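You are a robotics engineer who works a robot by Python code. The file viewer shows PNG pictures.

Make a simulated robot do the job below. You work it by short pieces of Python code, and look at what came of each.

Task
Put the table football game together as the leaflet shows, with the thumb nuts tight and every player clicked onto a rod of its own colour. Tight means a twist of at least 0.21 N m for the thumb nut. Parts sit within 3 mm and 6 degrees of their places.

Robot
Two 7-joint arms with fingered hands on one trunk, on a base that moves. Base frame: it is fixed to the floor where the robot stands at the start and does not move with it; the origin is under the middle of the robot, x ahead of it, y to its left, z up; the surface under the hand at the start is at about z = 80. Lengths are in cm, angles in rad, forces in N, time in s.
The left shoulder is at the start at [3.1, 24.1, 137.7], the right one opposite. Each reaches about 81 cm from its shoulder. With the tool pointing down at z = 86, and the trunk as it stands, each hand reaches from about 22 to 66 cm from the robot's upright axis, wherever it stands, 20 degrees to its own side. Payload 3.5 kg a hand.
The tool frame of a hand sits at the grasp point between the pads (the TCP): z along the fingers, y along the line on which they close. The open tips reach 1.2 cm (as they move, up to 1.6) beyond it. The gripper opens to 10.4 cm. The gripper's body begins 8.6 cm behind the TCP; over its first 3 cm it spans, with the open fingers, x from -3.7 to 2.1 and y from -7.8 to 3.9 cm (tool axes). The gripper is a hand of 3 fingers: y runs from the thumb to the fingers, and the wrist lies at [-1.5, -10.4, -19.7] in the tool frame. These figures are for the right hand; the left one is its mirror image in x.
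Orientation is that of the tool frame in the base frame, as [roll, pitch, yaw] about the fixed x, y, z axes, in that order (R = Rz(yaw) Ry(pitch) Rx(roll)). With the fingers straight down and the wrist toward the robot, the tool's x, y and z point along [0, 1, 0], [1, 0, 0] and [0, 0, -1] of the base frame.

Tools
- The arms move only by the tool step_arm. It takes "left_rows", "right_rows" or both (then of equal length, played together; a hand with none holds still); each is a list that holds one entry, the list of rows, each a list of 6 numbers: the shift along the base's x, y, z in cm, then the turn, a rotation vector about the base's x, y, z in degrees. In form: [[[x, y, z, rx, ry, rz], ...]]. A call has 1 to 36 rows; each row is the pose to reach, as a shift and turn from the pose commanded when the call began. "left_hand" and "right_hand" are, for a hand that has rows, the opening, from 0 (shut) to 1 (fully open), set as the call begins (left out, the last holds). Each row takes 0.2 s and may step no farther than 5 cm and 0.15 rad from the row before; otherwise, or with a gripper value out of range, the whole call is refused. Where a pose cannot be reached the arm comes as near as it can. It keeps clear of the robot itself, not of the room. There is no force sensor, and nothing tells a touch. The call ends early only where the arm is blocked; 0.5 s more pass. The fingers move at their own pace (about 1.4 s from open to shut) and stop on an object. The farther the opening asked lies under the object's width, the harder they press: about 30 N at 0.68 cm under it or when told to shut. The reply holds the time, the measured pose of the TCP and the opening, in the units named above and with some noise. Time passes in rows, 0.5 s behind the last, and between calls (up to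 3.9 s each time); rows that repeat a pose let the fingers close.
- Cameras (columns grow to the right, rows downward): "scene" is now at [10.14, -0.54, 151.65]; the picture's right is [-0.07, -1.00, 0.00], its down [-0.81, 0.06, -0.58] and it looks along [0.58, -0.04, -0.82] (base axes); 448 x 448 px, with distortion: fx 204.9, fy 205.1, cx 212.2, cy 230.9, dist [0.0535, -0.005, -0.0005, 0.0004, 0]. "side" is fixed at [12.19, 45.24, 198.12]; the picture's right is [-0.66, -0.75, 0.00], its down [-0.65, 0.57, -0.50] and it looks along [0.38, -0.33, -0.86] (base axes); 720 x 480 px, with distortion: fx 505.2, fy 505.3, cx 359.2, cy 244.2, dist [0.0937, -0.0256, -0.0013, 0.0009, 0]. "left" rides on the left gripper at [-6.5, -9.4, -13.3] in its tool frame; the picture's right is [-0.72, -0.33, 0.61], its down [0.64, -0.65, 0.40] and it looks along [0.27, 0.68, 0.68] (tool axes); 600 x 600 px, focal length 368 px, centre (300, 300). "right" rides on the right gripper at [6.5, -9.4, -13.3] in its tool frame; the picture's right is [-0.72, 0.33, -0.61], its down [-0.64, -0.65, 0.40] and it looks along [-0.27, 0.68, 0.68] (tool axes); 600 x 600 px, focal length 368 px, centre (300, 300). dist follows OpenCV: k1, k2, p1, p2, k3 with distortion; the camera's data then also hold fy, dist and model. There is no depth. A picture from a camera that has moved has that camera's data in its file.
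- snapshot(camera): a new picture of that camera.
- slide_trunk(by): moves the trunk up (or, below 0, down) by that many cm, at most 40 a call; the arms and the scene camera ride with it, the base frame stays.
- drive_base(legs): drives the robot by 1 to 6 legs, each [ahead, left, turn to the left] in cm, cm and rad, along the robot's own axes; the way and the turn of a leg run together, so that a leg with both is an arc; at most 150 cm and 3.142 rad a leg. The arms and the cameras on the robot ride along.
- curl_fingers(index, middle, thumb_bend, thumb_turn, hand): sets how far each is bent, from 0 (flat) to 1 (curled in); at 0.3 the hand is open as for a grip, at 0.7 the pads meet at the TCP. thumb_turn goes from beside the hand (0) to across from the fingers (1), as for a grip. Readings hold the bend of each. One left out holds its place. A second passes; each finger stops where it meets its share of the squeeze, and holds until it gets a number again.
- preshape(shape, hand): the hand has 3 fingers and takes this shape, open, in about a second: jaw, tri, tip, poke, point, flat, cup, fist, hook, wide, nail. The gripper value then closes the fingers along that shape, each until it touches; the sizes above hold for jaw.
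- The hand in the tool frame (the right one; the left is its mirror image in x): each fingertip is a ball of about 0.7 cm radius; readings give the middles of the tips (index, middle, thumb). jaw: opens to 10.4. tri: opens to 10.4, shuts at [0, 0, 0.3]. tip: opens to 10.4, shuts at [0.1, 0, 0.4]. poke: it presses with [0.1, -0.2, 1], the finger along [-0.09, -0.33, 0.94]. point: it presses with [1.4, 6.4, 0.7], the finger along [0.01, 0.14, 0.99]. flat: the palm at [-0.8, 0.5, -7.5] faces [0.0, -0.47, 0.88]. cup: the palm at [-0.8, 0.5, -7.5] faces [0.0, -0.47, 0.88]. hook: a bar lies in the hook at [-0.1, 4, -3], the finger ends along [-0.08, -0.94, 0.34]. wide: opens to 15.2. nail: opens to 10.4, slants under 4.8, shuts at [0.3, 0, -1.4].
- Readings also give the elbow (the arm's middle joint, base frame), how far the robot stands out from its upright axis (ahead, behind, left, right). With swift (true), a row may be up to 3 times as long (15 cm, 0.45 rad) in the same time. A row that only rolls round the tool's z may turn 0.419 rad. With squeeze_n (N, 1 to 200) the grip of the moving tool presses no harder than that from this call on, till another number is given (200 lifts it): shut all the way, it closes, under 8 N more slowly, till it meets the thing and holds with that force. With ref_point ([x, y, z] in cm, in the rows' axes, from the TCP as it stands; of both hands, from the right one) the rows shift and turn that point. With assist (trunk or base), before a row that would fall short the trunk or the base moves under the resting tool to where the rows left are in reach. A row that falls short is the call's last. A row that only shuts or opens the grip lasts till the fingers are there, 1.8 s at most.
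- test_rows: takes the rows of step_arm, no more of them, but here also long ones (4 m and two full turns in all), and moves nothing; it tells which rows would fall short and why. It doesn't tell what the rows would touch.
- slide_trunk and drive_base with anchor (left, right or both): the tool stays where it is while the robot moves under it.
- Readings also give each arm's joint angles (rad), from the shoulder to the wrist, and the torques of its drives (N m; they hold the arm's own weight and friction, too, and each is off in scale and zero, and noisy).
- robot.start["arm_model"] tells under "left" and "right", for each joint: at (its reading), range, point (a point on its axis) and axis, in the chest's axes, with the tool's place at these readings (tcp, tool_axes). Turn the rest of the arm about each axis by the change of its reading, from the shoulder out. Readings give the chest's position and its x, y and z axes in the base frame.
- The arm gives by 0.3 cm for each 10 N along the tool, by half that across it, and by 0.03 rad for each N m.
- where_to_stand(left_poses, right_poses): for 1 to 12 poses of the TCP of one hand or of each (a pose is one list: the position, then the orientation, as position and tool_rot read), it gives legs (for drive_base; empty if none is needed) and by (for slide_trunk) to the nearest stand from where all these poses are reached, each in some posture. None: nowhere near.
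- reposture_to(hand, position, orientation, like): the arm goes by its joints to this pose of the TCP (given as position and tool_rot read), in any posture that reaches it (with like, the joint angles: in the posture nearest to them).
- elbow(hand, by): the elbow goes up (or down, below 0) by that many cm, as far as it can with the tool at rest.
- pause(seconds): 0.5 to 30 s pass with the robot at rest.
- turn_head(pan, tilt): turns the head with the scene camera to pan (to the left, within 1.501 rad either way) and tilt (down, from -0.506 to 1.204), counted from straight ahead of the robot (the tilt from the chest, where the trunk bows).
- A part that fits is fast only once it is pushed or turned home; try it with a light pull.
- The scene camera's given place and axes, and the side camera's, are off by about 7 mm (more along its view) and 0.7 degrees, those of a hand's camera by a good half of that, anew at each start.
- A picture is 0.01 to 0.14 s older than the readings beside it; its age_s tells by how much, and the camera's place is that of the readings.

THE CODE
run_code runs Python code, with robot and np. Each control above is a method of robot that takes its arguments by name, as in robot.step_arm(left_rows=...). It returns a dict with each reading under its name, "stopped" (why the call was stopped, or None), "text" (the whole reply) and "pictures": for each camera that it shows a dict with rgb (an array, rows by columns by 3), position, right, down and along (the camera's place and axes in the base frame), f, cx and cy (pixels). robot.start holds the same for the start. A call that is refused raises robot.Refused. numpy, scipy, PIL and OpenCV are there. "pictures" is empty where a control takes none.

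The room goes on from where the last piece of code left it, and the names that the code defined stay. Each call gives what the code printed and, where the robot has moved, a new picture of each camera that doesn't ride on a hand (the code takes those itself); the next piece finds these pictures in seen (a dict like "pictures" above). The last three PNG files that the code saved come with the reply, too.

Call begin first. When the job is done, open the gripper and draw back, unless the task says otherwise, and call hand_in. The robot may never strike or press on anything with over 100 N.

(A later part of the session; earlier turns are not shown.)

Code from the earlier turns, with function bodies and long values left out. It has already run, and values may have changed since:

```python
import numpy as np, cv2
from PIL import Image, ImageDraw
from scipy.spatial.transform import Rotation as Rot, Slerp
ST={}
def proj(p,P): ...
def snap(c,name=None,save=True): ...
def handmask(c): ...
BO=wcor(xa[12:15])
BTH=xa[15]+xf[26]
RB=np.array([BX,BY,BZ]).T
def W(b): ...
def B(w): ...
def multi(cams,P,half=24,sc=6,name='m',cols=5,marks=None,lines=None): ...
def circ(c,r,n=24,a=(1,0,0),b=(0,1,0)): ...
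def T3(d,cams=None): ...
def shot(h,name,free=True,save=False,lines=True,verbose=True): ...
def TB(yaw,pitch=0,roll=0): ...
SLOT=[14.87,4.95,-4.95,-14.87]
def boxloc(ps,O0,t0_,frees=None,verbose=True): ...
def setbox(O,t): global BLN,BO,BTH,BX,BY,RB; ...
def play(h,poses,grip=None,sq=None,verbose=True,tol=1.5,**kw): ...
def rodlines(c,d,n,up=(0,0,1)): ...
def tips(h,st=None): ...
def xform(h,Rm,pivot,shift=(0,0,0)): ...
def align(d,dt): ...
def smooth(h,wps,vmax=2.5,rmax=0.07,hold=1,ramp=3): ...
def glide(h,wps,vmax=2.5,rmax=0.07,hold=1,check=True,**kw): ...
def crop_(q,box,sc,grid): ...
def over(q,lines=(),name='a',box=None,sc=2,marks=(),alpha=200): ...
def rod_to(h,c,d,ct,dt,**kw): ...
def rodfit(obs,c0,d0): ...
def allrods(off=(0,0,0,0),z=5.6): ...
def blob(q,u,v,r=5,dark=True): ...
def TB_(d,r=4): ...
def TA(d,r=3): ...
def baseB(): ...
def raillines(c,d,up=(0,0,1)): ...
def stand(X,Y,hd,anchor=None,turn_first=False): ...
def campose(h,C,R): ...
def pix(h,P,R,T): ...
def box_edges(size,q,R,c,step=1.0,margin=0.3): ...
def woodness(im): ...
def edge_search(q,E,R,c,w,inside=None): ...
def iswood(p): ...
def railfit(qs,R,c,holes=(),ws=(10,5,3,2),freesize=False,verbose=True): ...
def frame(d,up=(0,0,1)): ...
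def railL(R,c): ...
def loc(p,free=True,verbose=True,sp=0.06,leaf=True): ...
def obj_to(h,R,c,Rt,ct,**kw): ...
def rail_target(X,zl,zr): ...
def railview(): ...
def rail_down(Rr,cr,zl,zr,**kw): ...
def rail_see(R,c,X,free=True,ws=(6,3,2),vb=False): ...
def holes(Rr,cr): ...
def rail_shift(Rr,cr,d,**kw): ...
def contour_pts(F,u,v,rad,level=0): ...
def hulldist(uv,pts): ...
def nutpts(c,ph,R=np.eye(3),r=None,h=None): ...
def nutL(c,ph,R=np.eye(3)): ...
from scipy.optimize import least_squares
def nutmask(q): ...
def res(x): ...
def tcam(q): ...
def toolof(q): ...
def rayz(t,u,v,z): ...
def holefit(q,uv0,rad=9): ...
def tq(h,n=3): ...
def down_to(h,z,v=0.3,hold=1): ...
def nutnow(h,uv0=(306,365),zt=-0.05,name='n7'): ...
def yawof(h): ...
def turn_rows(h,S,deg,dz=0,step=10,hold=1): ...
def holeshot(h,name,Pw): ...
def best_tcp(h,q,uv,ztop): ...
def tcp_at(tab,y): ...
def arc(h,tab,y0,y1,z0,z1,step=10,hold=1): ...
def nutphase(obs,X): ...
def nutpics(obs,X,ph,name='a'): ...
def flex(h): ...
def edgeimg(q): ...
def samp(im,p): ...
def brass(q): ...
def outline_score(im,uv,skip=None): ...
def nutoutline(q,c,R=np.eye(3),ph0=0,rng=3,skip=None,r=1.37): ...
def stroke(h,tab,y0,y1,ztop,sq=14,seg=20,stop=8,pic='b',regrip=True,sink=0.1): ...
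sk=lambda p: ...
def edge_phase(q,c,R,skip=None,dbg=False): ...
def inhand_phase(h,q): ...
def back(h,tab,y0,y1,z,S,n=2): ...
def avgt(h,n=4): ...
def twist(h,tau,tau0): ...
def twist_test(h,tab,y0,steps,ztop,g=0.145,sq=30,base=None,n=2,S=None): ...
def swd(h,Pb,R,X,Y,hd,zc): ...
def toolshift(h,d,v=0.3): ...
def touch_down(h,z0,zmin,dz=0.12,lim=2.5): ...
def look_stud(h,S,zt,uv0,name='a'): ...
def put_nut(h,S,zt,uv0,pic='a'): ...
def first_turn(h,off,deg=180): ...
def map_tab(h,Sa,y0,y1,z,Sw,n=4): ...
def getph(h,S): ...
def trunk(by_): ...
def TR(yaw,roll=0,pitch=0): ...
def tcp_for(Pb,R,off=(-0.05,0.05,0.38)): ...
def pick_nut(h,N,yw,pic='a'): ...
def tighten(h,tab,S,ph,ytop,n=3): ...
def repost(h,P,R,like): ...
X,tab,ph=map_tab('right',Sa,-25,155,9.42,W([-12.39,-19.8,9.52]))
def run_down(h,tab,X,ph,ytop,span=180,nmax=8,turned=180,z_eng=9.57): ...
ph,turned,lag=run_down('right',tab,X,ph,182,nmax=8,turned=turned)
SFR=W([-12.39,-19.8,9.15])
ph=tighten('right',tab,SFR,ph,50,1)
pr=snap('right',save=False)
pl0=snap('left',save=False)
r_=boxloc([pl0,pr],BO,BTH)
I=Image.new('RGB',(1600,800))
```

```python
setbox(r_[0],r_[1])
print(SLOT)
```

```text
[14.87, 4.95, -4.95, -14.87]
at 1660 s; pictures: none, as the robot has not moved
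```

```python
HV=[]
for i,(P,y) in enumerate((([2,19,12.5],-80),([4,16,12.5],-140),([3,19,12.5],-5))):
    glide('left',[(W(P),TB(y))],vmax=3,rmax=0.12,hold=2);HV.append(shot('left','h%d'%i))
I=Image.new('RGB',(1800,1200))
for i,q in enumerate(HV):
    I.paste(Image.fromarray(q['rgb']),(600*i,0));u,v=proj(q,W([-4.05,14.87,6]))[0].astype(int);I.paste(over(q,[],None,box=(u-50,v-50,u+50,v+50),sc=6),(600*i,600))
I.save('a.png')
```

```text
left B [ 1.85 18.95 12.49] err [-0.15 -0.05 -0.01] [-0.  -0.1 -0.1] w 1.56 q [ 0.9   0.72 -0.78  1.32  1.56 -1.33 -1.11] t 1662.0
loc: n 69 9 med 0.04 0.07 shift [-0.01 -0.07 -0.07] [ 3.   2.2 -1.3]
left hand would fall short: row 7 (row 7: the arm is stretched; short by 0.5 cm and 0.105 rad; the last pose is in reach with the trunk moved by -15.0 cm; with assist the robot looks for a place from which the rows are in reach)
left fingertips at the last pose, as now bent (base frame): [[61.7, 12.7, 94.1], [63.0, 11.5, 94.1], [64.5, 14.4, 94.2]]
Traceback (most recent call last):
  File "code188", line 3, in <module>
    glide('left',[(W(P),TB(y))],vmax=3,rmax=0.12,hold=2);HV.append(shot('left','h%d'%i))
    ~~~~~^^^^^^^^^^^^^^^^^^^^^^^^^^^^^^^^^^^^^^^^^^^^^^^
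  File "code55", line 18, in glide
    if 'every row is in reach' not in t: print(t); raise Short('test')
                                                   ^^^^^^^^^^^^^^^^^^^
Short: test
at 1662 s; pictures: scene, side
```

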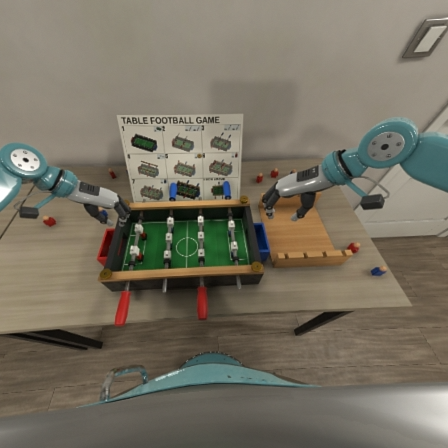

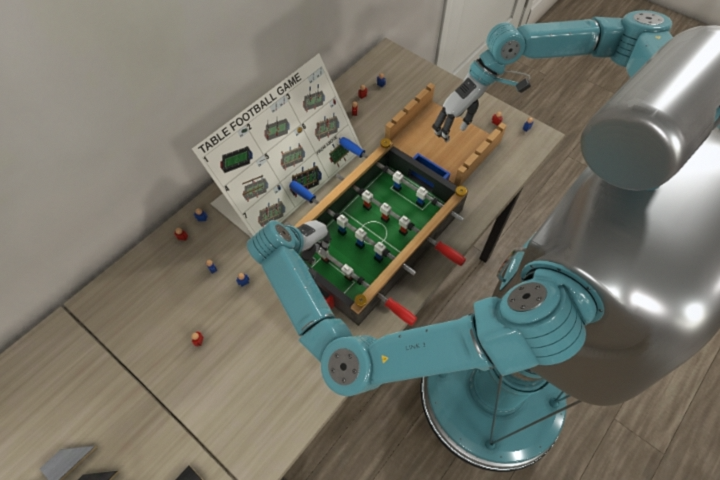

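```python
down_to('left',18,2.5)
glide('left',[(W([-4,24,18]),TB(-70))],vmax=3,rmax=0.12)
stand(-46.5,18,-20)
for i,(P,y) in enumerate((([3,17,12.5],-135),([2,19,12.5],-5))):
    glide('left',[(W([P[0],P[1]+3,16]),TB(-70)),(W(P),TB(y))],vmax=3,rmax=0.12,hold=2);HV.append(shot('left','h%d'%(i+1)))
I=Image.new('RGB',(1800,1200))
for i,q in enumerate(HV):
    I.paste(Image.fromarray(q['rgb']),(600*i,0));u,v=proj(q,W([-4.05,14.87,6]))[0].astype(int);I.paste(over(q,[],None,box=(u-50,v-50,u+50,v+50),sc=6),(600*i,600))
I.save('a.png')
```

```text
left B [-4.05 24.01 17.96] err [-0.05  0.01 -0.04] [ 0.2 -0.2 -0. ] w 1.56 q [ 0.73  1.04 -0.63  1.72  1.64 -1.27 -0.84] t 1664.7
base [-45.9  18.  -20.6] None 1667.7 [] L [ 6.5 30.1 18. ] R [-11.6 -16.6  19.9]
left B [ 2.94 17.05 12.53] err [-0.06  0.05  0.03] [-0.4  0.1 -0.2] w 1.56 q [ 0.98  0.55 -0.91  1.32  1.61 -1.57 -1.42] t 1672.3
loc: n 62 14 med 0.04 0.1 shift [-0.09 -0.05 -0.08] [ 0.1  0.  -0.9]
left B [ 2.01 18.97 12.47] err [ 0.01 -0.03 -0.03] [ 0.3 -0.1  0.1] w 1.56 q [ 0.55  0.54 -0.8   2.1   0.15 -1.72  1.12] t 1678.0
loc: n 51 66 med 0.11 0.06 shift [-0.03  0.04  0.  ] [1.  2.6 1.5]
at 1678 s; pictures: scene, side, a.png
```

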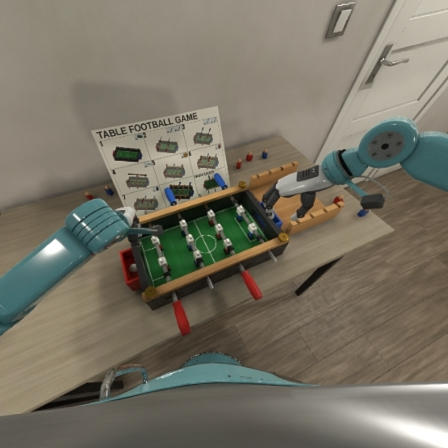

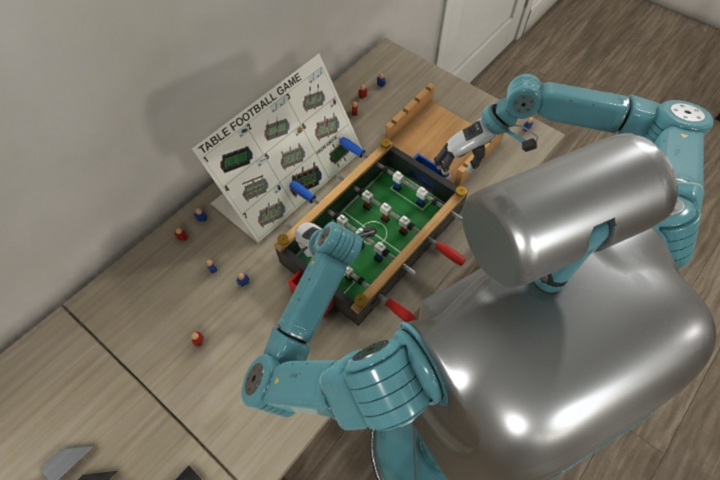

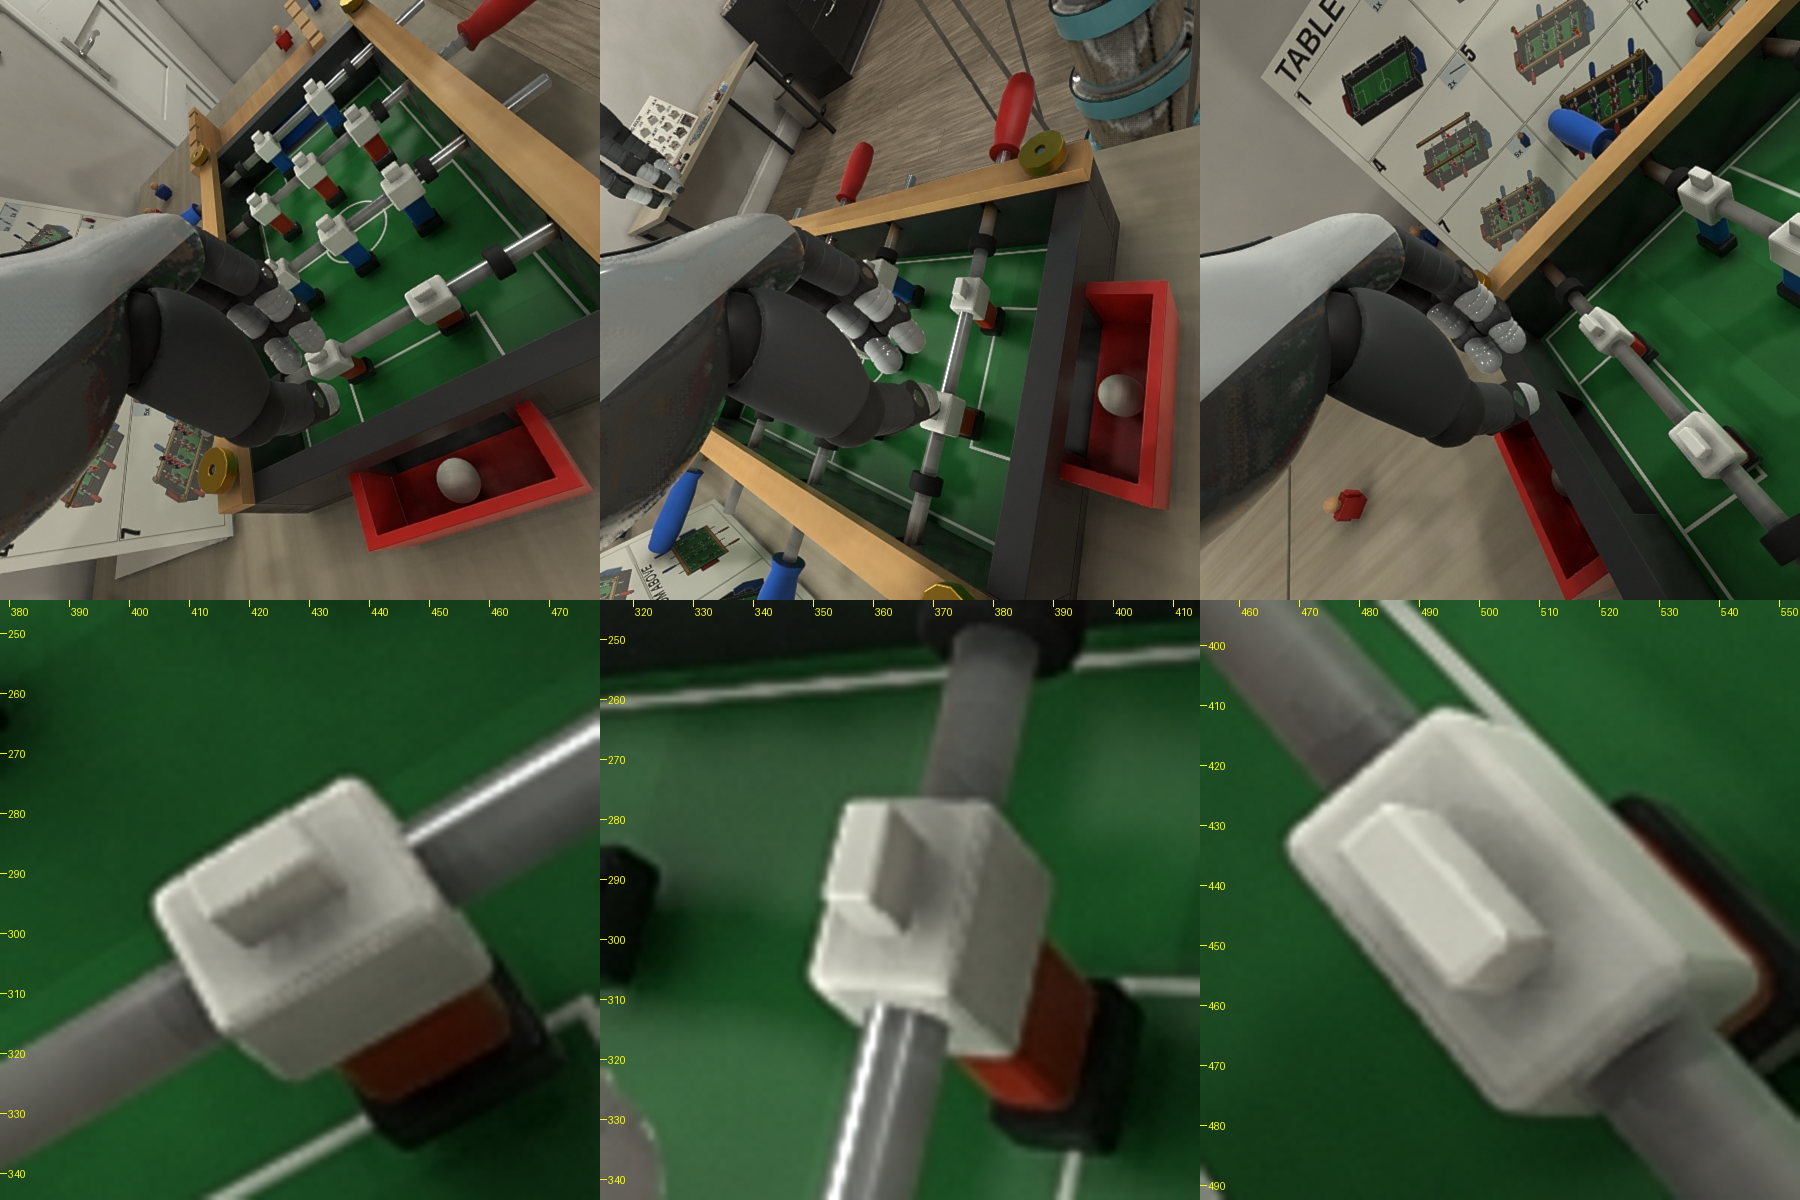

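```python
def boxL(lo,hi):
    lo=np.array(lo,float);hi=np.array(hi,float);c=lambda i,j,k:np.array([(lo,hi)[i][0],(lo,hi)[j][1],(lo,hi)[k][2]])
    return [np.array([c(0,0,k),c(1,0,k),c(1,1,k),c(0,1,k),c(0,0,k)]) for k in (0,1)]+[np.array([c(i,j,0),c(i,j,1)]) for i in (0,1) for j in (0,1)]
def hidden(P,eye,boxes,spheres=(),eps=0.04):
    """P (n,3), eye in the object frame"""
    D=eye-P;Ln=np.linalg.norm(D,axis=1);D=D/Ln[:,None];hid=np.zeros(len(P),bool)
    for lo,hi in boxes:
        with np.errstate(divide='ignore',invalid='ignore'):
            t1=(np.array(lo)+eps-P)/D;t2=(np.array(hi)-eps-P)/D
        tn=np.minimum(t1,t2).max(1);tf=np.maximum(t1,t2).min(1);hid|=(tf>np.maximum(tn,0))&(tn<Ln)
    for c,r in spheres:
        t=((np.array(c)-P)*D).sum(1);hid|=(t>0)&(t<Ln)&(np.linalg.norm(P+D*t[:,None]-c,axis=1)<r-eps)
    return hid
def samples(boxes,spheres,eye,dens=0.3,margin=0.15,count=None):
    """edge samples: point, direction, silhouette flag, part"""
    out=[]
    for bi,(lo,hi) in enumerate(boxes):
        lo=np.array(lo,float);hi=np.array(hi,float)
        for ax in range(3):
            o=[i for i in range(3) if i!=ax];n=count[bi][ax]
            for s0 in (0,1):
                for s1 in (0,1):
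                    v0=(eye[o[0]]>hi[o[0]]) if s0 else (eye[o[0]]<lo[o[0]]);v1=(eye[o[1]]>hi[o[1]]) if s1 else (eye[o[1]]<lo[o[1]])
                    for t in (np.linspace(lo[ax]+margin,hi[ax]-margin,n) if n>1 else [(lo[ax]+hi[ax])/2]):
                        p=np.zeros(3);p[ax]=t;p[o[0]]=(lo,hi)[s0][o[0]];p[o[1]]=(lo,hi)[s1][o[1]];d=np.zeros(3);d[ax]=1
                        out.append(np.r_[p,d,int(v0)+int(v1),bi])
    for si,(c,r) in enumerate(spheres):
        c=np.array(c,float);w=eye-c;w/=np.linalg.norm(w);a=np.cross(w,[0.01,0.02,1]);a/=np.linalg.norm(a);b=np.cross(w,a)
        for t in np.arange(0,2*np.pi,np.pi/9): out.append(np.r_[c+r*(a*np.cos(t)+b*np.sin(t)),-a*np.sin(t)+b*np.cos(t),1,len(boxes)+si])
    return np.array(out)
def fitmodel(views,model,x0,sig,ws=(4,2.5,1.5,1.5),shift=0.3,skip=None,verbose=True,use=None,only_sil=False,tipsmask=True):
    """model(x)->(R,c,boxes,spheres); sig: prior spread of x; each view may shift by about 'shift' px"""
    x0=np.array(x0,float);sig=np.array(sig,float);nx=len(x0);x=np.r_[x0,np.zeros(2*len(views))]
    R,c,bx,sp=model(x0);count=[[max(1,int(round((hi[a]-lo[a])/0.33))) for a in range(3)] for lo,hi in bx]
    ims=[np.sqrt(cv2.GaussianBlur(q['rgb'].astype('f4'),(0,0),0.6)) for q in views]
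    for w in ws:
        R,c,bx,sp=model(x[:nx]);obs=[]
        for i,q in enumerate(views):
            eye=R.T@(q['position']-c);E=samples(bx,sp,eye,count=count);ok=(E[:,6]>0)&~hidden(E[:,:3],eye,bx,sp)
            if only_sil: ok&=E[:,6]==1
            if use is not None: ok&=use(E)
            P=c+E[:,:3]@R.T;ok&=(P-q['position'])@q['along']>3;uv=proj(q,P)+x[nx+2*i:nx+2*i+2];ok&=(uv.min(1)>w+3)&(uv.max(1)<596-w)
            if skip is not None: ok&=~skip(q,P,uv)
            idx=np.where(ok)[0]
            if not len(idx): obs.append((idx,np.zeros((0,2)),np.zeros((0,2)),np.zeros(0)));continue
            uv=uv[idx];t=proj(q,P[idx]+0.05*E[idx,3:6]@R.T)-proj(q,P[idx]);tl=np.linalg.norm(t,axis=1);t/=tl[:,None];n=np.c_[-t[:,1],t[:,0]]
            s=np.arange(-w-0.75,w+0.76,0.25);pr=0
            for k in (-1.2,0,1.2):
                xy=(uv+k*t)[:,None]+s[None,:,None]*n[:,None];pr=pr+cv2.remap(ims[i],xy[...,0].astype('f4'),xy[...,1].astype('f4'),cv2.INTER_CUBIC)/3
            g=np.linalg.norm(pr[:,4:]-pr[:,:-4],axis=2);ss=s[2:-2];j=(g*np.exp(-0.5*(ss/w)**2)).argmax(1);gm=g[np.arange(len(j)),j]
            good=(j>0)&(j<len(ss)-1)&(gm>0.22)&(tl>0.25)
            gg=np.clip(g-0.7*gm[:,None],0,None)*(np.abs(ss[None]-ss[j][:,None])<=1);off=(gg*ss).sum(1)/np.maximum(gg.sum(1),1e-9)
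            obs.append((idx[good],(uv+off[:,None]*n)[good],n[good],np.clip(gm[good],0.2,1.2)/1.2))
        def f(x):
            R,c,bx,sp=model(x[:nx]);out=[]
            for i,q in enumerate(views):
                idx,m,n,wt=obs[i]
                if not len(idx): continue
                E=samples(bx,sp,R.T@(q['position']-c),count=count)[idx];out.append(((proj(q,c+E[:,:3]@R.T)+x[nx+2*i:nx+2*i+2]-m)*n).sum(1)*np.sqrt(wt))
            d=np.concatenate(out);d=np.sign(d)*np.sqrt(np.log1p((d/0.6)**2))
            return np.r_[d,(x[:nx]-x0)/sig,x[nx:]/shift]
        s_=least_squares(f,x,x_scale=np.r_[np.minimum(sig,0.3),np.ones(2*len(views))],max_nfev=12);x=s_.x
    J=s_.jac;sd=np.sqrt(np.diag(np.linalg.inv(J.T@J)))[:nx]
    if verbose: print('n',[len(o[0]) for o in obs],'med',np.median(np.abs(s_.fun[:-len(x)])).round(2),'shifts',x[nx:].round(1))
    return x[:nx],sd,x[nx:].reshape(-1,2)
def modelL(q,m):
    R,c,bx,sp=m;eye=R.T@(q['position']-c);L=[]
    for lo,hi in bx:
        for l in boxL(lo,hi):
            for a,b in zip(l[:-1],l[1:]):
                P=np.linspace(a,b,12);v=~hidden(P,eye,bx,sp,eps=0.02)
                for k in range(11):
                    if v[k] and v[k+1]: L.append(c+P[k:k+2]@R.T)
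    for cc,r in sp: L.append(circ(c+R@np.array(cc),r,24,*np.linalg.svd((c+R@np.array(cc)-q['position'])[None])[2][1:]))
    return L
def drawmodel(views,ms,P,half=45,sc=6,name='a',alpha=130):
    ims=[]
    for q in views:
        u,v=proj(q,P)[0].astype(int);box=(u-half,v-half,u+half,v+half);im=crop_(q,box,sc,10 if sc>5 else 20);d=ImageDraw.Draw(im,'RGBA')
        for m in ms:
            for l in modelL(q,m): d.line([tuple(t) for t in (proj(q,l)-box[:2]+.5)*sc],fill=(0,255,255,alpha))
        ims.append(im)
    s=2*half*sc;cols=min(len(ims),max(1,1800//s));I=Image.new('RGB',(s*cols,s*(-(-len(ims)//cols))));[I.paste(m,(s*(i%cols),s*(i//cols))) for i,m in enumerate(ims)]
    if name: I.save(name+'.png')
    return I
def hubmodel(x):
    X,Y,Z,a,hx,hy,z0,z1,px,py,pz,lx,ly,fx,fy,fz0,fz1=x
    R=RB@Rot.from_rotvec([a,0,0]).as_matrix()
    return R,W([X,Y,Z]),[([-hx,-hy,z0],[hx,hy,z1]),([-px,-py,z1],[px,py,pz]),([-lx,-ly,fz1],[lx,ly,z0]),([-fx,-fy,fz0],[fx,fy,fz1])],[]
x0=[-4.1,14.87,5.6,-0.1,1.05,0.85,-0.9,0.9,0.55,0.25,1.6,0.85,0.55,1.0,0.75,-5.2,-4.2]
drawmodel(HV,[hubmodel(x0)],W([-4.05,14.87,5]),half=50)
```

```text
at 1678 s; pictures: a.png
```

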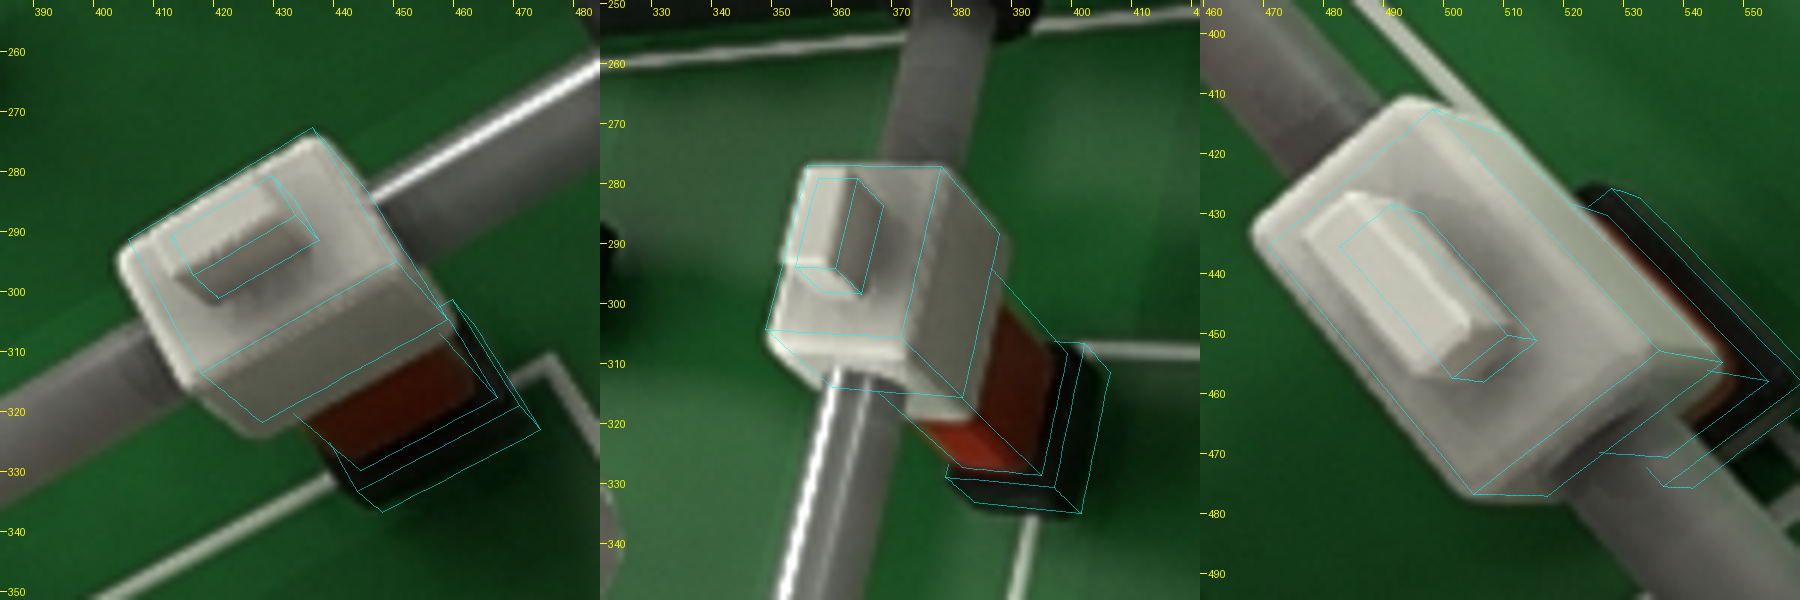

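```python
def fingerskip(q,P,uv):
    h=q.get('cam')
    if h not in ('left','right'): return np.zeros(len(P),bool)
    hm=handmask(h);u=np.clip(uv[:,0].astype(int),0,599);v=np.clip(uv[:,1].astype(int),0,599);return ~hm[v,u]
x0=[-4.0,14.87,5.6,-0.14,1.1,0.9,-1.0,0.9,0.55,0.25,1.65,0.8,0.55,1.0,0.75,-5.2,-4.2]
sig=[.3,.05,.05,.1]+[.15]*13
x,sd,sh=fitmodel(HV,hubmodel,x0,sig,ws=(3,2,1.5,1.5))
print(x.round(2),np.degrees(x[3]),sd.round(2))
drawmodel(HV,[hubmodel(x)],W([-4.05,14.87,5]),half=50)
```

```text
n [129, 134, 109] med 0.51 shifts [ 0.1  0.   0.  -0.1 -0.1 -0.1]
[-4.   14.91  5.61 -0.12  1.18  0.9  -1.19  0.84  0.57  0.28  1.99  0.83  0.47  1.02  0.7  -5.23 -4.12] -6.610595504726457 [0.01 0.01 0.04 0.   0.01 0.01 0.05 0.04 0.01 0.01 0.05 0.01 0.01 0.01 0.01 0.06 0.06]
at 1678 s; pictures: a.png
```

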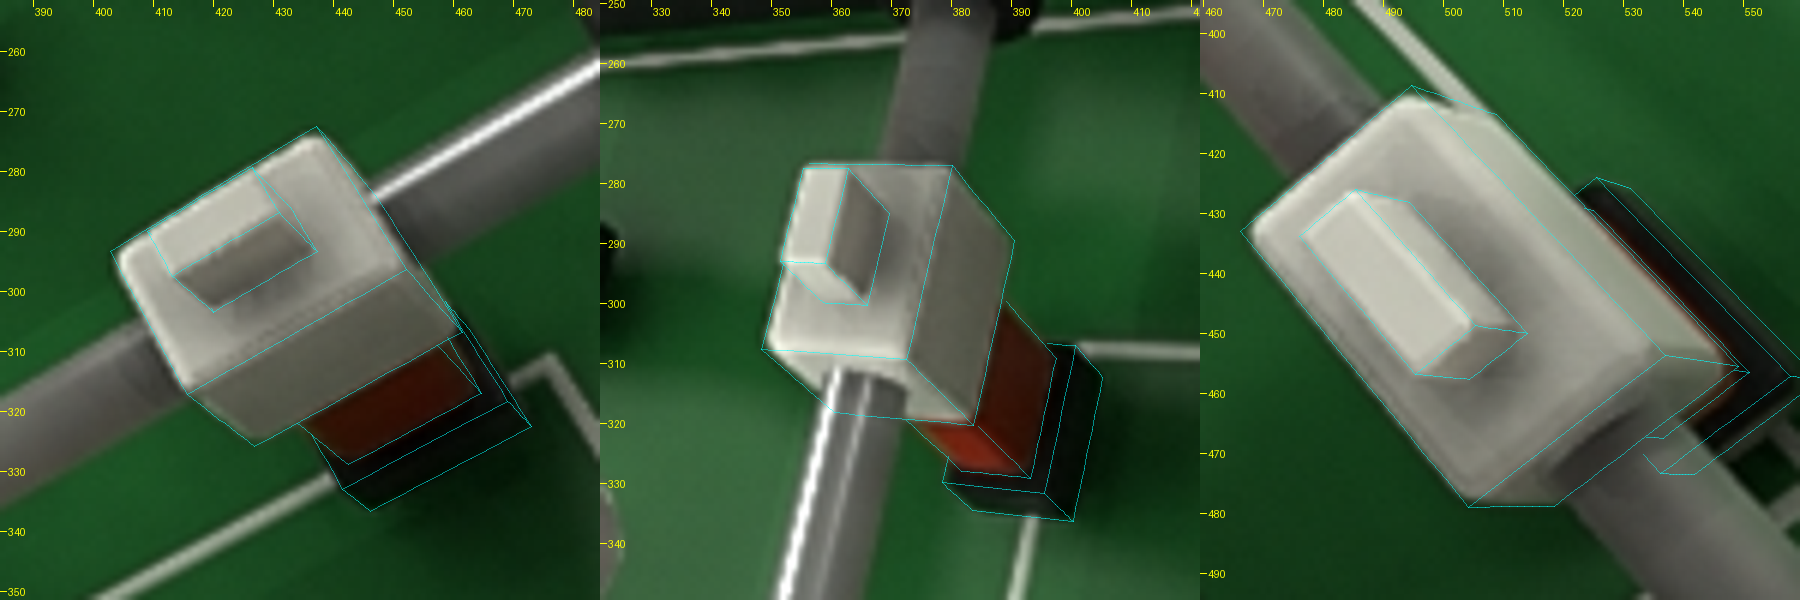

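```python
HUBX={2:[-4.05,4.05],3:[-6.3,0,6.3]};RODN=[2,3,3,2]
HZ1,PZ=0.87,2.0
def hubboxes(t): return [([t-1.19,-0.9,-1.19],[t+1.19,0.9,HZ1]),([t-0.57,-0.28,HZ1],[t+0.57,0.28,PZ]),([t-0.83,-0.48,-4.12],[t+0.83,0.48,-1.19]),([t-1.02,-0.7,-5.23],[t+1.02,0.7,-4.12])]
def rodmodel(i,pl_=()):
    def m(x):
        X,Y,Z,a,sp=x;ts=[-sp,sp] if RODN[i]==2 else [-sp,0,sp]
        return RB@Rot.from_rotvec([a,0,0]).as_matrix(),W([X,Y,Z]),sum([hubboxes(t) for t in ts],[]),[]
    return m
ROD=[]
for i in range(4):
    x,sd,sh=fitmodel(HV,rodmodel(i),[0,SLOT[i],5.6,-0.11 if i==0 else 0,HUBX[RODN[i]][-1]],[.3,.1,.05,.1,.1],skip=fingerskip,ws=(3,2,1.5,1.5));ROD.append(x);print(i,x.round(2),np.degrees(x[3]).round(1),sd.round(2))
drawmodel(HV[:1],[rodmodel(i)(ROD[i]) for i in range(4)],W([-1,3,5]),half=170,sc=3)
PV=[]
glide('left',[(W([5,30,14]),TB(-20))],vmax=3,rmax=0.12)
for i,(P,y) in enumerate((([13.5,52,6],-10),([15.5,50,6],-60),([14,47,6],-110))):
    glide('left',[(W([P[0],P[1],9]),TB(y)),(W(P),TB(y))],vmax=3,rmax=0.12,hold=2);PV.append(shot('left','pv%d'%i,verbose=False))
multi([('p',q) for q in PV],W([12.7,49.1,0]),half=60,sc=5,name='b',marks=[])
```

```text
Traceback (most recent call last):
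  File "code192", line 11, in <module>
    x,sd,sh=fitmodel(HV,rodmodel(i),[0,SLOT[i],5.6,-0.11 if i==0 else 0,HUBX[RODN[i]][-1]],[.3,.1,.05,.1,.1],skip=fingerskip,ws=(3,2,1.5,1.5));ROD.append(x);print(i,x.round(2),np.degrees(x[3]).round(1),sd.round(2))
            ~~~~~~~~^^^^^^^^^^^^^^^^^^^^^^^^^^^^^^^^^^^^^^^^^^^^^^^^^^^^^^^^^^^^^^^^^^^^^^^^^^^^^^^^^^^^^^^^^^^^^^^^^^^^^^^^^^^^^^^^^^^^^^^^^^
  File "code190", line 43, in fitmodel
    if skip is not None: ok&=~skip(q,P,uv)
                         ^^^^^^^^^^^^^^^^^
numpy._core._exceptions._UFuncOutputCastingError: Cannot cast ufunc 'bitwise_and' output from dtype('uint8') to dtype('bool') with casting rule 'same_kind'
at 1678 s; pictures: none, as the robot has not moved
```

```python
def fingerskip(q,P,uv):
    h=q.get('cam')
    if h not in ('left','right'): return np.zeros(len(P),bool)
    hm=handmask(h);u=np.clip(uv[:,0].astype(int),0,599);v=np.clip(uv[:,1].astype(int),0,599);return hm[v,u]==0
ROD=[]
for i in range(4):
    x,sd,sh=fitmodel(HV,rodmodel(i),[0,SLOT[i],5.6,-0.11 if i==0 else 0,HUBX[RODN[i]][-1]],[.3,.1,.05,.1,.1],skip=fingerskip,ws=(3,2,1.5,1.5));ROD.append(x);print(i,x.round(2),np.degrees(x[3]).round(1),sd.round(2))
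drawmodel(HV[:1],[rodmodel(i)(ROD[i]) for i in range(4)],W([-1,3,5]),half=170,sc=3)
PV=[]
glide('left',[(W([5,30,14]),TB(-20))],vmax=3,rmax=0.12)
for i,(P,y) in enumerate((([13.5,52,6],-10),([15.5,50,6],-60),([14,47,6],-110))):
    glide('left',[(W([P[0],P[1],9]),TB(y)),(W(P),TB(y))],vmax=3,rmax=0.12,hold=2);PV.append(shot('left','pv%d'%i,verbose=False))
multi([('p',q) for q in PV],W([12.7,49.1,0]),half=60,sc=5,name='b',marks=[])
```

```text
n [192, 212, 233] med 0.52 shifts [ 0.   0.1  0.  -0.1 -0.1  0.1]
0 [ 0.01 14.91  5.6  -0.12  4.02] -6.7 [0.01 0.01 0.02 0.   0.  ]
n [273, 30, 168] med 0.6 shifts [ 0.   0.1 -0.1  0.1 -0.1  0.2]
1 [0.05 4.95 5.59 0.09 6.24] 5.2 [0.02 0.02 0.03 0.   0.01]
n [376, 0, 0] med 0.66 shifts [-0.2  0.   0.   0.   0.   0. ]
2 [ 0.07 -4.93  5.66 -0.04  6.2 ] -2.0 [0.03 0.06 0.04 0.   0.01]
n [202, 0, 0] med 0.7 shifts [-0.2 -0.1  0.   0.   0.   0. ]
3 [ -0.11 -14.89   5.67  -0.06   4.  ] -3.6 [0.04 0.08 0.04 0.01 0.01]
left B [ 4.96 30.11 14.15] err [-0.04  0.11  0.15] [-0.1 -0.2 -0. ] w 1.56 q [ 0.39  1.02 -0.55  2.18  0.56 -1.28  0.85] t 1679.5
left B [13.64 52.05  6.13] err [0.14 0.05 0.13] [ 0.   0.2 -0.1] w 1.56 q [ 0.16  1.29 -0.49  1.56  0.94 -0.58  0.53] t 1683.2
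left B [15.5  50.1   5.93] err [-0.    0.1  -0.07] [-0.2  0.1 -0.1] w 1.56 q [ 0.54  1.03 -0.48  0.99  1.76 -1.05 -1.21] t 1687.2
left hand would fall short: row 7 (row 7: the arm is stretched; short by 1.1 cm and 0.0 rad; the last pose is in reach with the trunk moved by -10.0 cm; with assist the robot looks for a place from which the rows are in reach)
left fingertips at the last pose, as now bent (base frame): [[67.9, 43.9, 87.5], [69.6, 43.6, 87.5], [69.4, 46.8, 87.6]]
Traceback (most recent call last):
  File "code193", line 12, in <module>
    glide('left',[(W([P[0],P[1],9]),TB(y)),(W(P),TB(y))],vmax=3,rmax=0.12,hold=2);PV.append(shot('left','pv%d'%i,verbose=False))
    ~~~~~^^^^^^^^^^^^^^^^^^^^^^^^^^^^^^^^^^^^^^^^^^^^^^^^^^^^^^^^^^^^^^^^^^^^^^^^
  File "code55", line 18, in glide
    if 'every row is in reach' not in t: print(t); raise Short('test')
                                                   ^^^^^^^^^^^^^^^^^^^
Short: test
at 1687 s; pictures: scene, side, a.png
```

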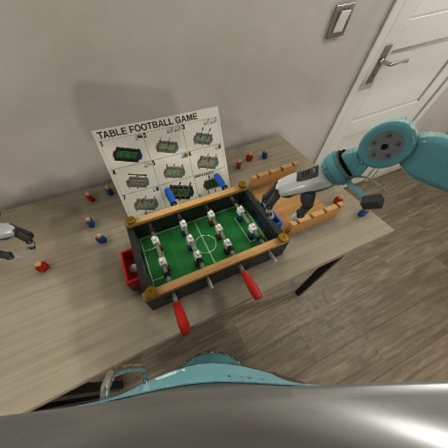

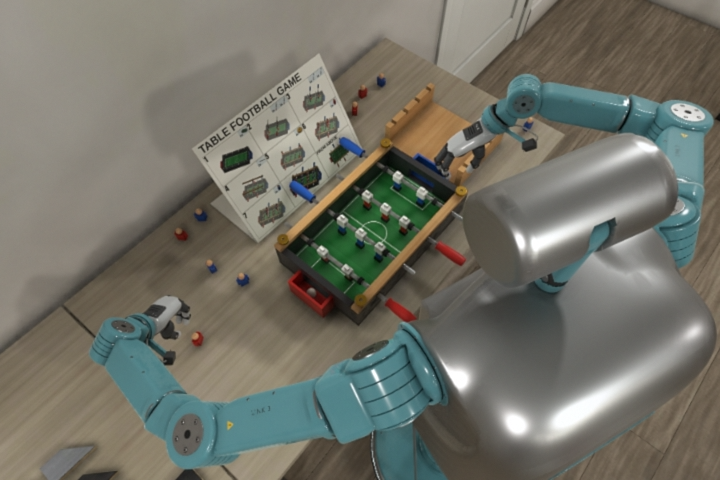

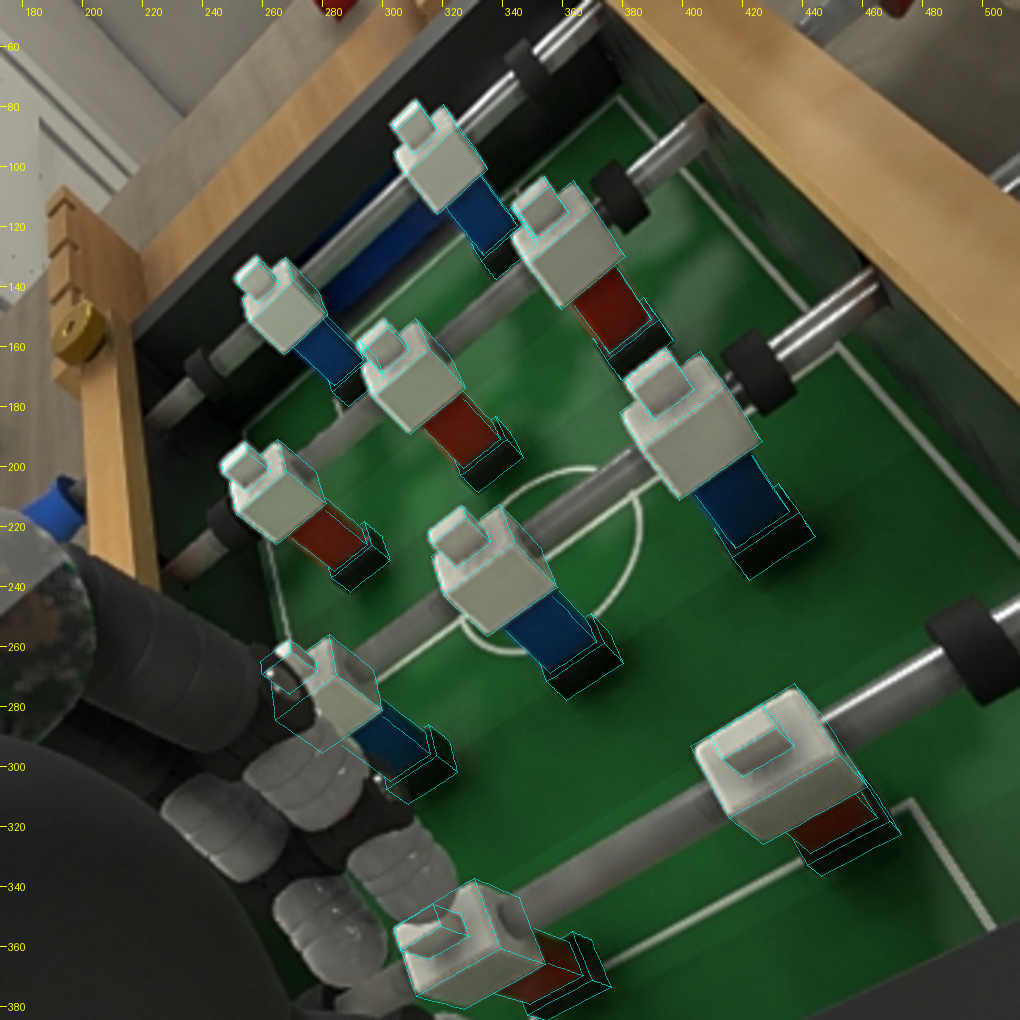

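```python
for i,(P,R) in enumerate((([15,53,7],TB(35)),([17,51,6],TR(-30,30)))):
    glide('left',[(W([P[0],P[1],9]),R),(W(P),R)],vmax=3,rmax=0.12,hold=2);PV.append(shot('left','pv%d'%(i+2),verbose=False))
multi([('p',q) for q in PV],W([12.7,49.1,0]),half=55,sc=7,name='b',marks=[],cols=2)
```

```text
left B [15.   52.97  7.02] err [ 0.   -0.03  0.02] [-0.3 -0.1 -0.3] w 1.56 q [ 0.3   1.09 -0.46  1.6   0.46 -1.22  1.37] t 1691.8
left B [16.85 51.11  6.15] err [-0.15  0.11  0.15] [-0.  -0.1 -0.3] w 1.56 q [ 0.39  1.21 -0.76  1.61  0.36 -0.71  0.47] t 1695.9
at 1696 s; pictures: scene, side, b.png
```

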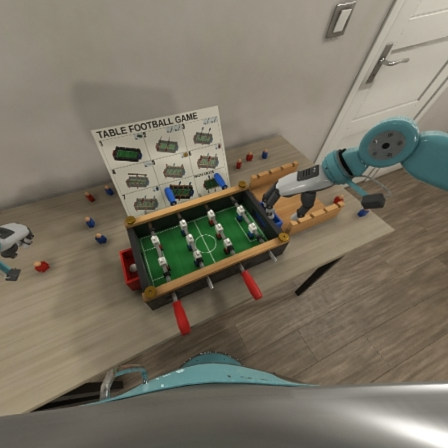

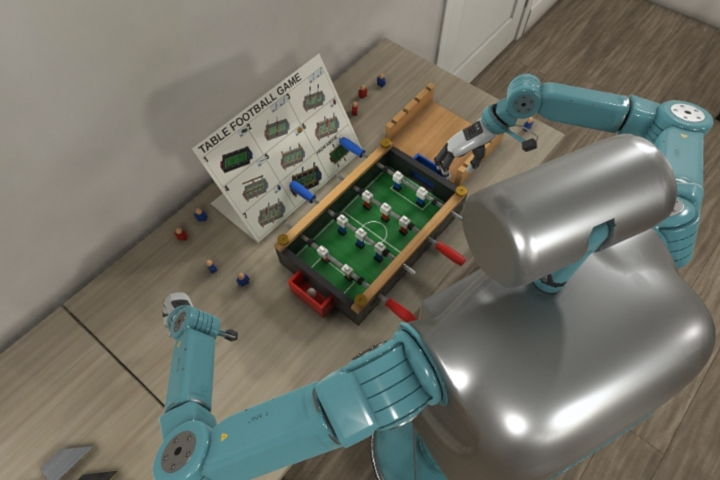

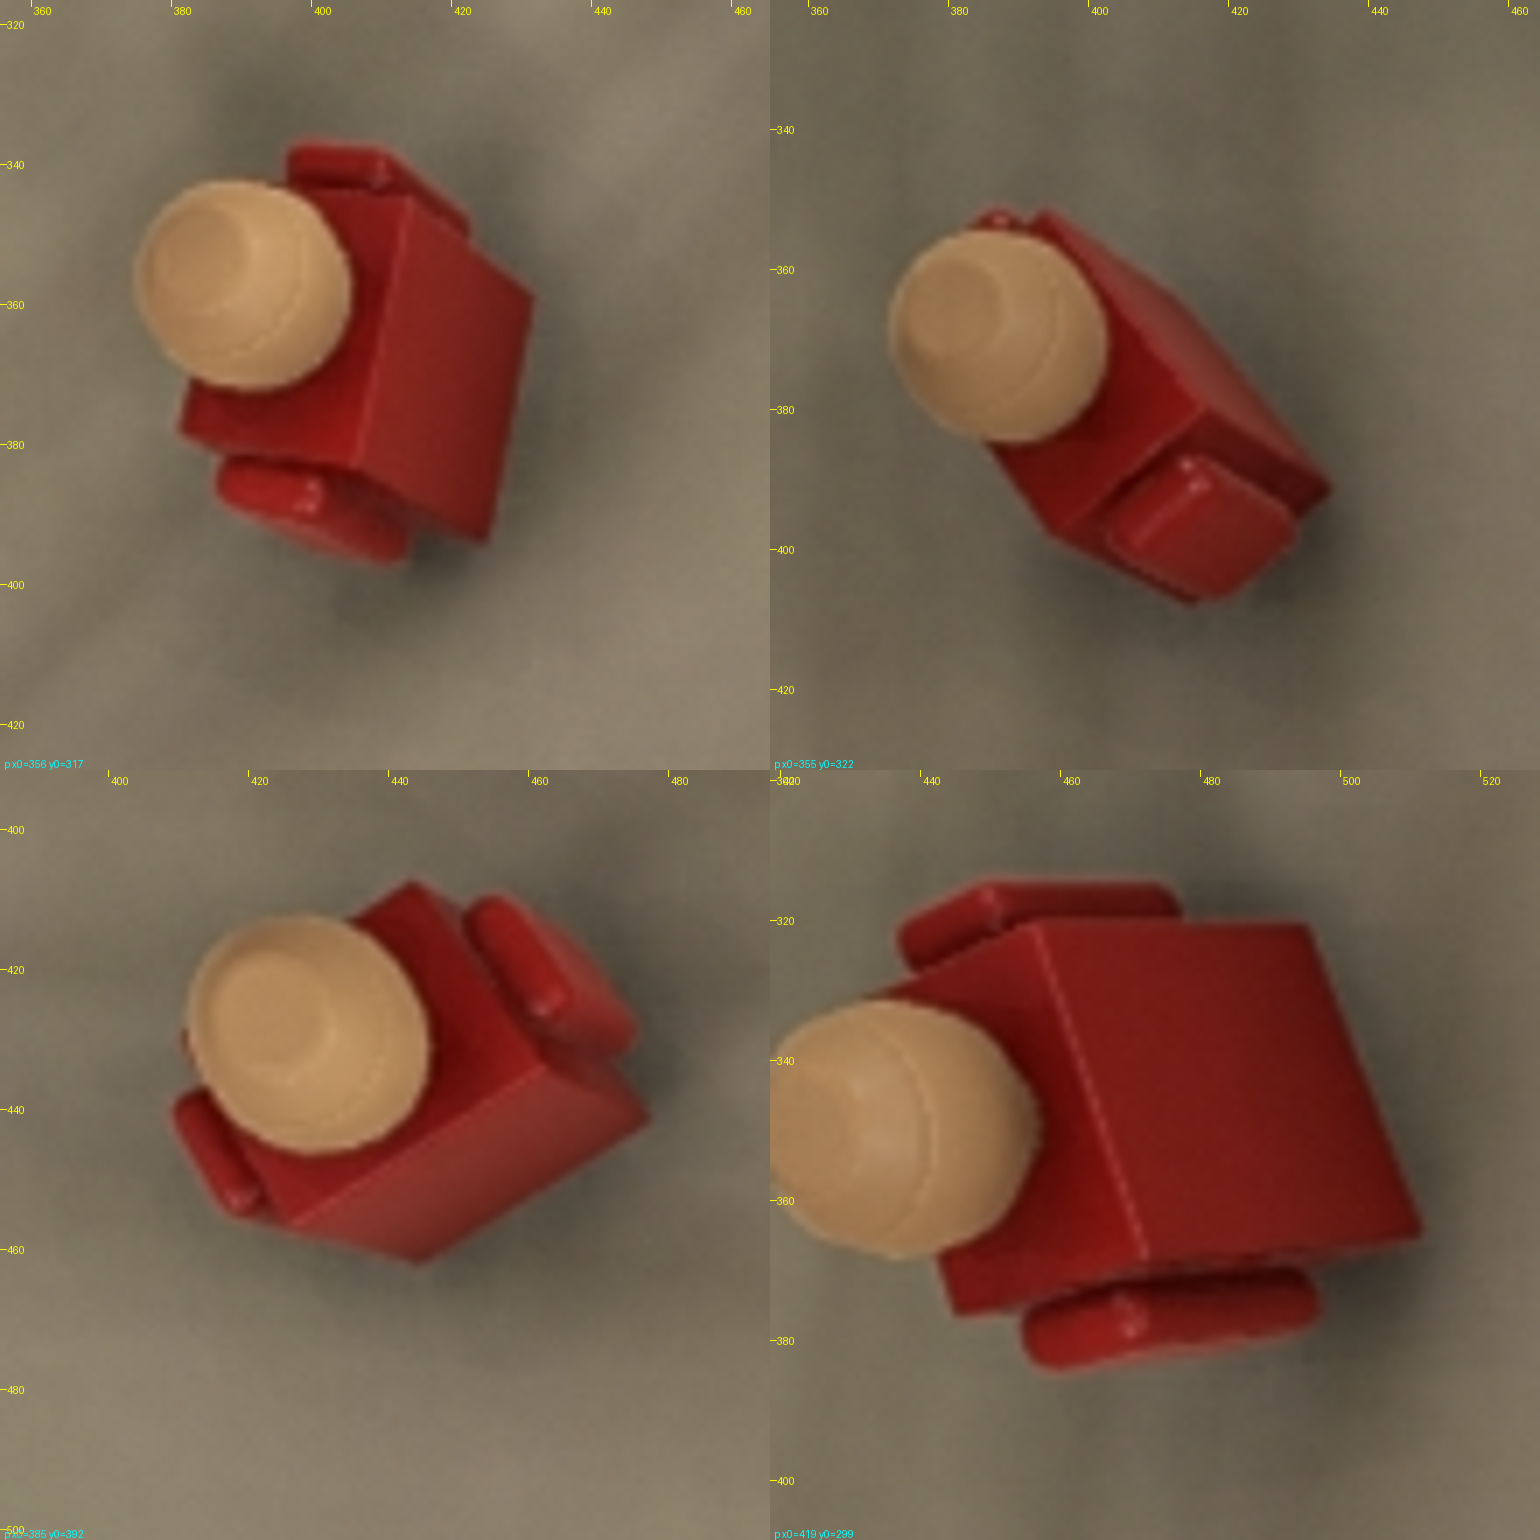

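```python
cams={str(i):q for i,q in enumerate(PV)}
a=T3({'0':(414,345),'3':(456,320.5),'2':(461.5,434)},cams);b=T3({'0':(406.5,383),'3':(472,368.5),'2':(425.5,456.5)},cams);c=T3({'0':(381,378),'3':(445,376.5)},cams)
d=T3({'0':(432,359),'3':(495,320.5),'2':(477,441)},cams);e=T3({'0':(425,394),'3':(511.5,365),'2':(444,462)},cams)
hd=T3({'0':(383.5,353),'1':(380.5,365),'2':(423,425)},cams)
ctr=B((a+c)/2);u=B(a)-B(b);yaw=np.arctan2(u[1],u[0]);print(ctr,np.degrees(yaw),np.linalg.norm(a-b),np.linalg.norm(b-c))
def plfull(x):
    X,Y,Z,yw,hx,hy,H,ax,ay,az0,az1,hz,hr=x
    return RB@Rot.from_rotvec([0,0,yw]).as_matrix(),W([X,Y,Z]),[([-hx,-hy,0],[hx,hy,H]),([hx,-ay,az0],[ax,ay,az1]),([-ax,-ay,az0],[-hx,ay,az1])],[([0,0,hz],hr)]
x0=[ctr[0],ctr[1],-1.8,yaw,np.linalg.norm(a-b)/2,np.linalg.norm(b-c)/2,ctr[2]+1.8,1.55,0.45,0.6,2.5,3.5,0.78]
x,sd,sh=fitmodel(PV,plfull,x0,[.2,.2,.1,.1]+[.15]*9,shift=1.0,ws=(3,2,1.5,1.5));print(x.round(2),np.degrees(x[3]),sd.round(2))
drawmodel(PV,[plfull(x)],W([ctr[0],ctr[1],0.3]),half=50,sc=6,name='b')
```

```text
B [13.33 47.78  0.71] W [68.37 45.92 82.56] res [0.7 1.1 0.2]
B [12.12 49.57  0.7 ] W [66.92 47.54 82.56] res [0.6 1.  0.1]
B [13.52 50.48  0.54] W [68.19 48.62 82.39] res [0.6 0.7]
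B [13.35 47.79 -2.  ] W [68.38 45.94 79.86] res [0.8 1.  0.1]
B [12.11 49.57 -1.94] W [66.92 47.53 79.92] res [0.6 0.9 0.3]
B [13.35 49.07  2.41] W [68.2  47.2  84.27] res [1.2 1.3 1.3]
[13.428 49.131  0.623] -55.88443646962933 2.1644800035999667 1.6787679047020312
n [105, 100, 109, 106] med 0.55 shifts [-0.7  1.   0.8 -0.8  0.8 -0.3  0.5 -0.7]
[13.32 49.09 -1.88 -0.97  1.1   0.76  2.7   1.51  0.39  0.72  2.57  3.57  0.82] -55.688877260856984 [0.03 0.02 0.06 0.   0.01 0.01 0.02 0.01 0.01 0.03 0.02 0.02 0.  ]
at 1696 s; pictures: b.png
```

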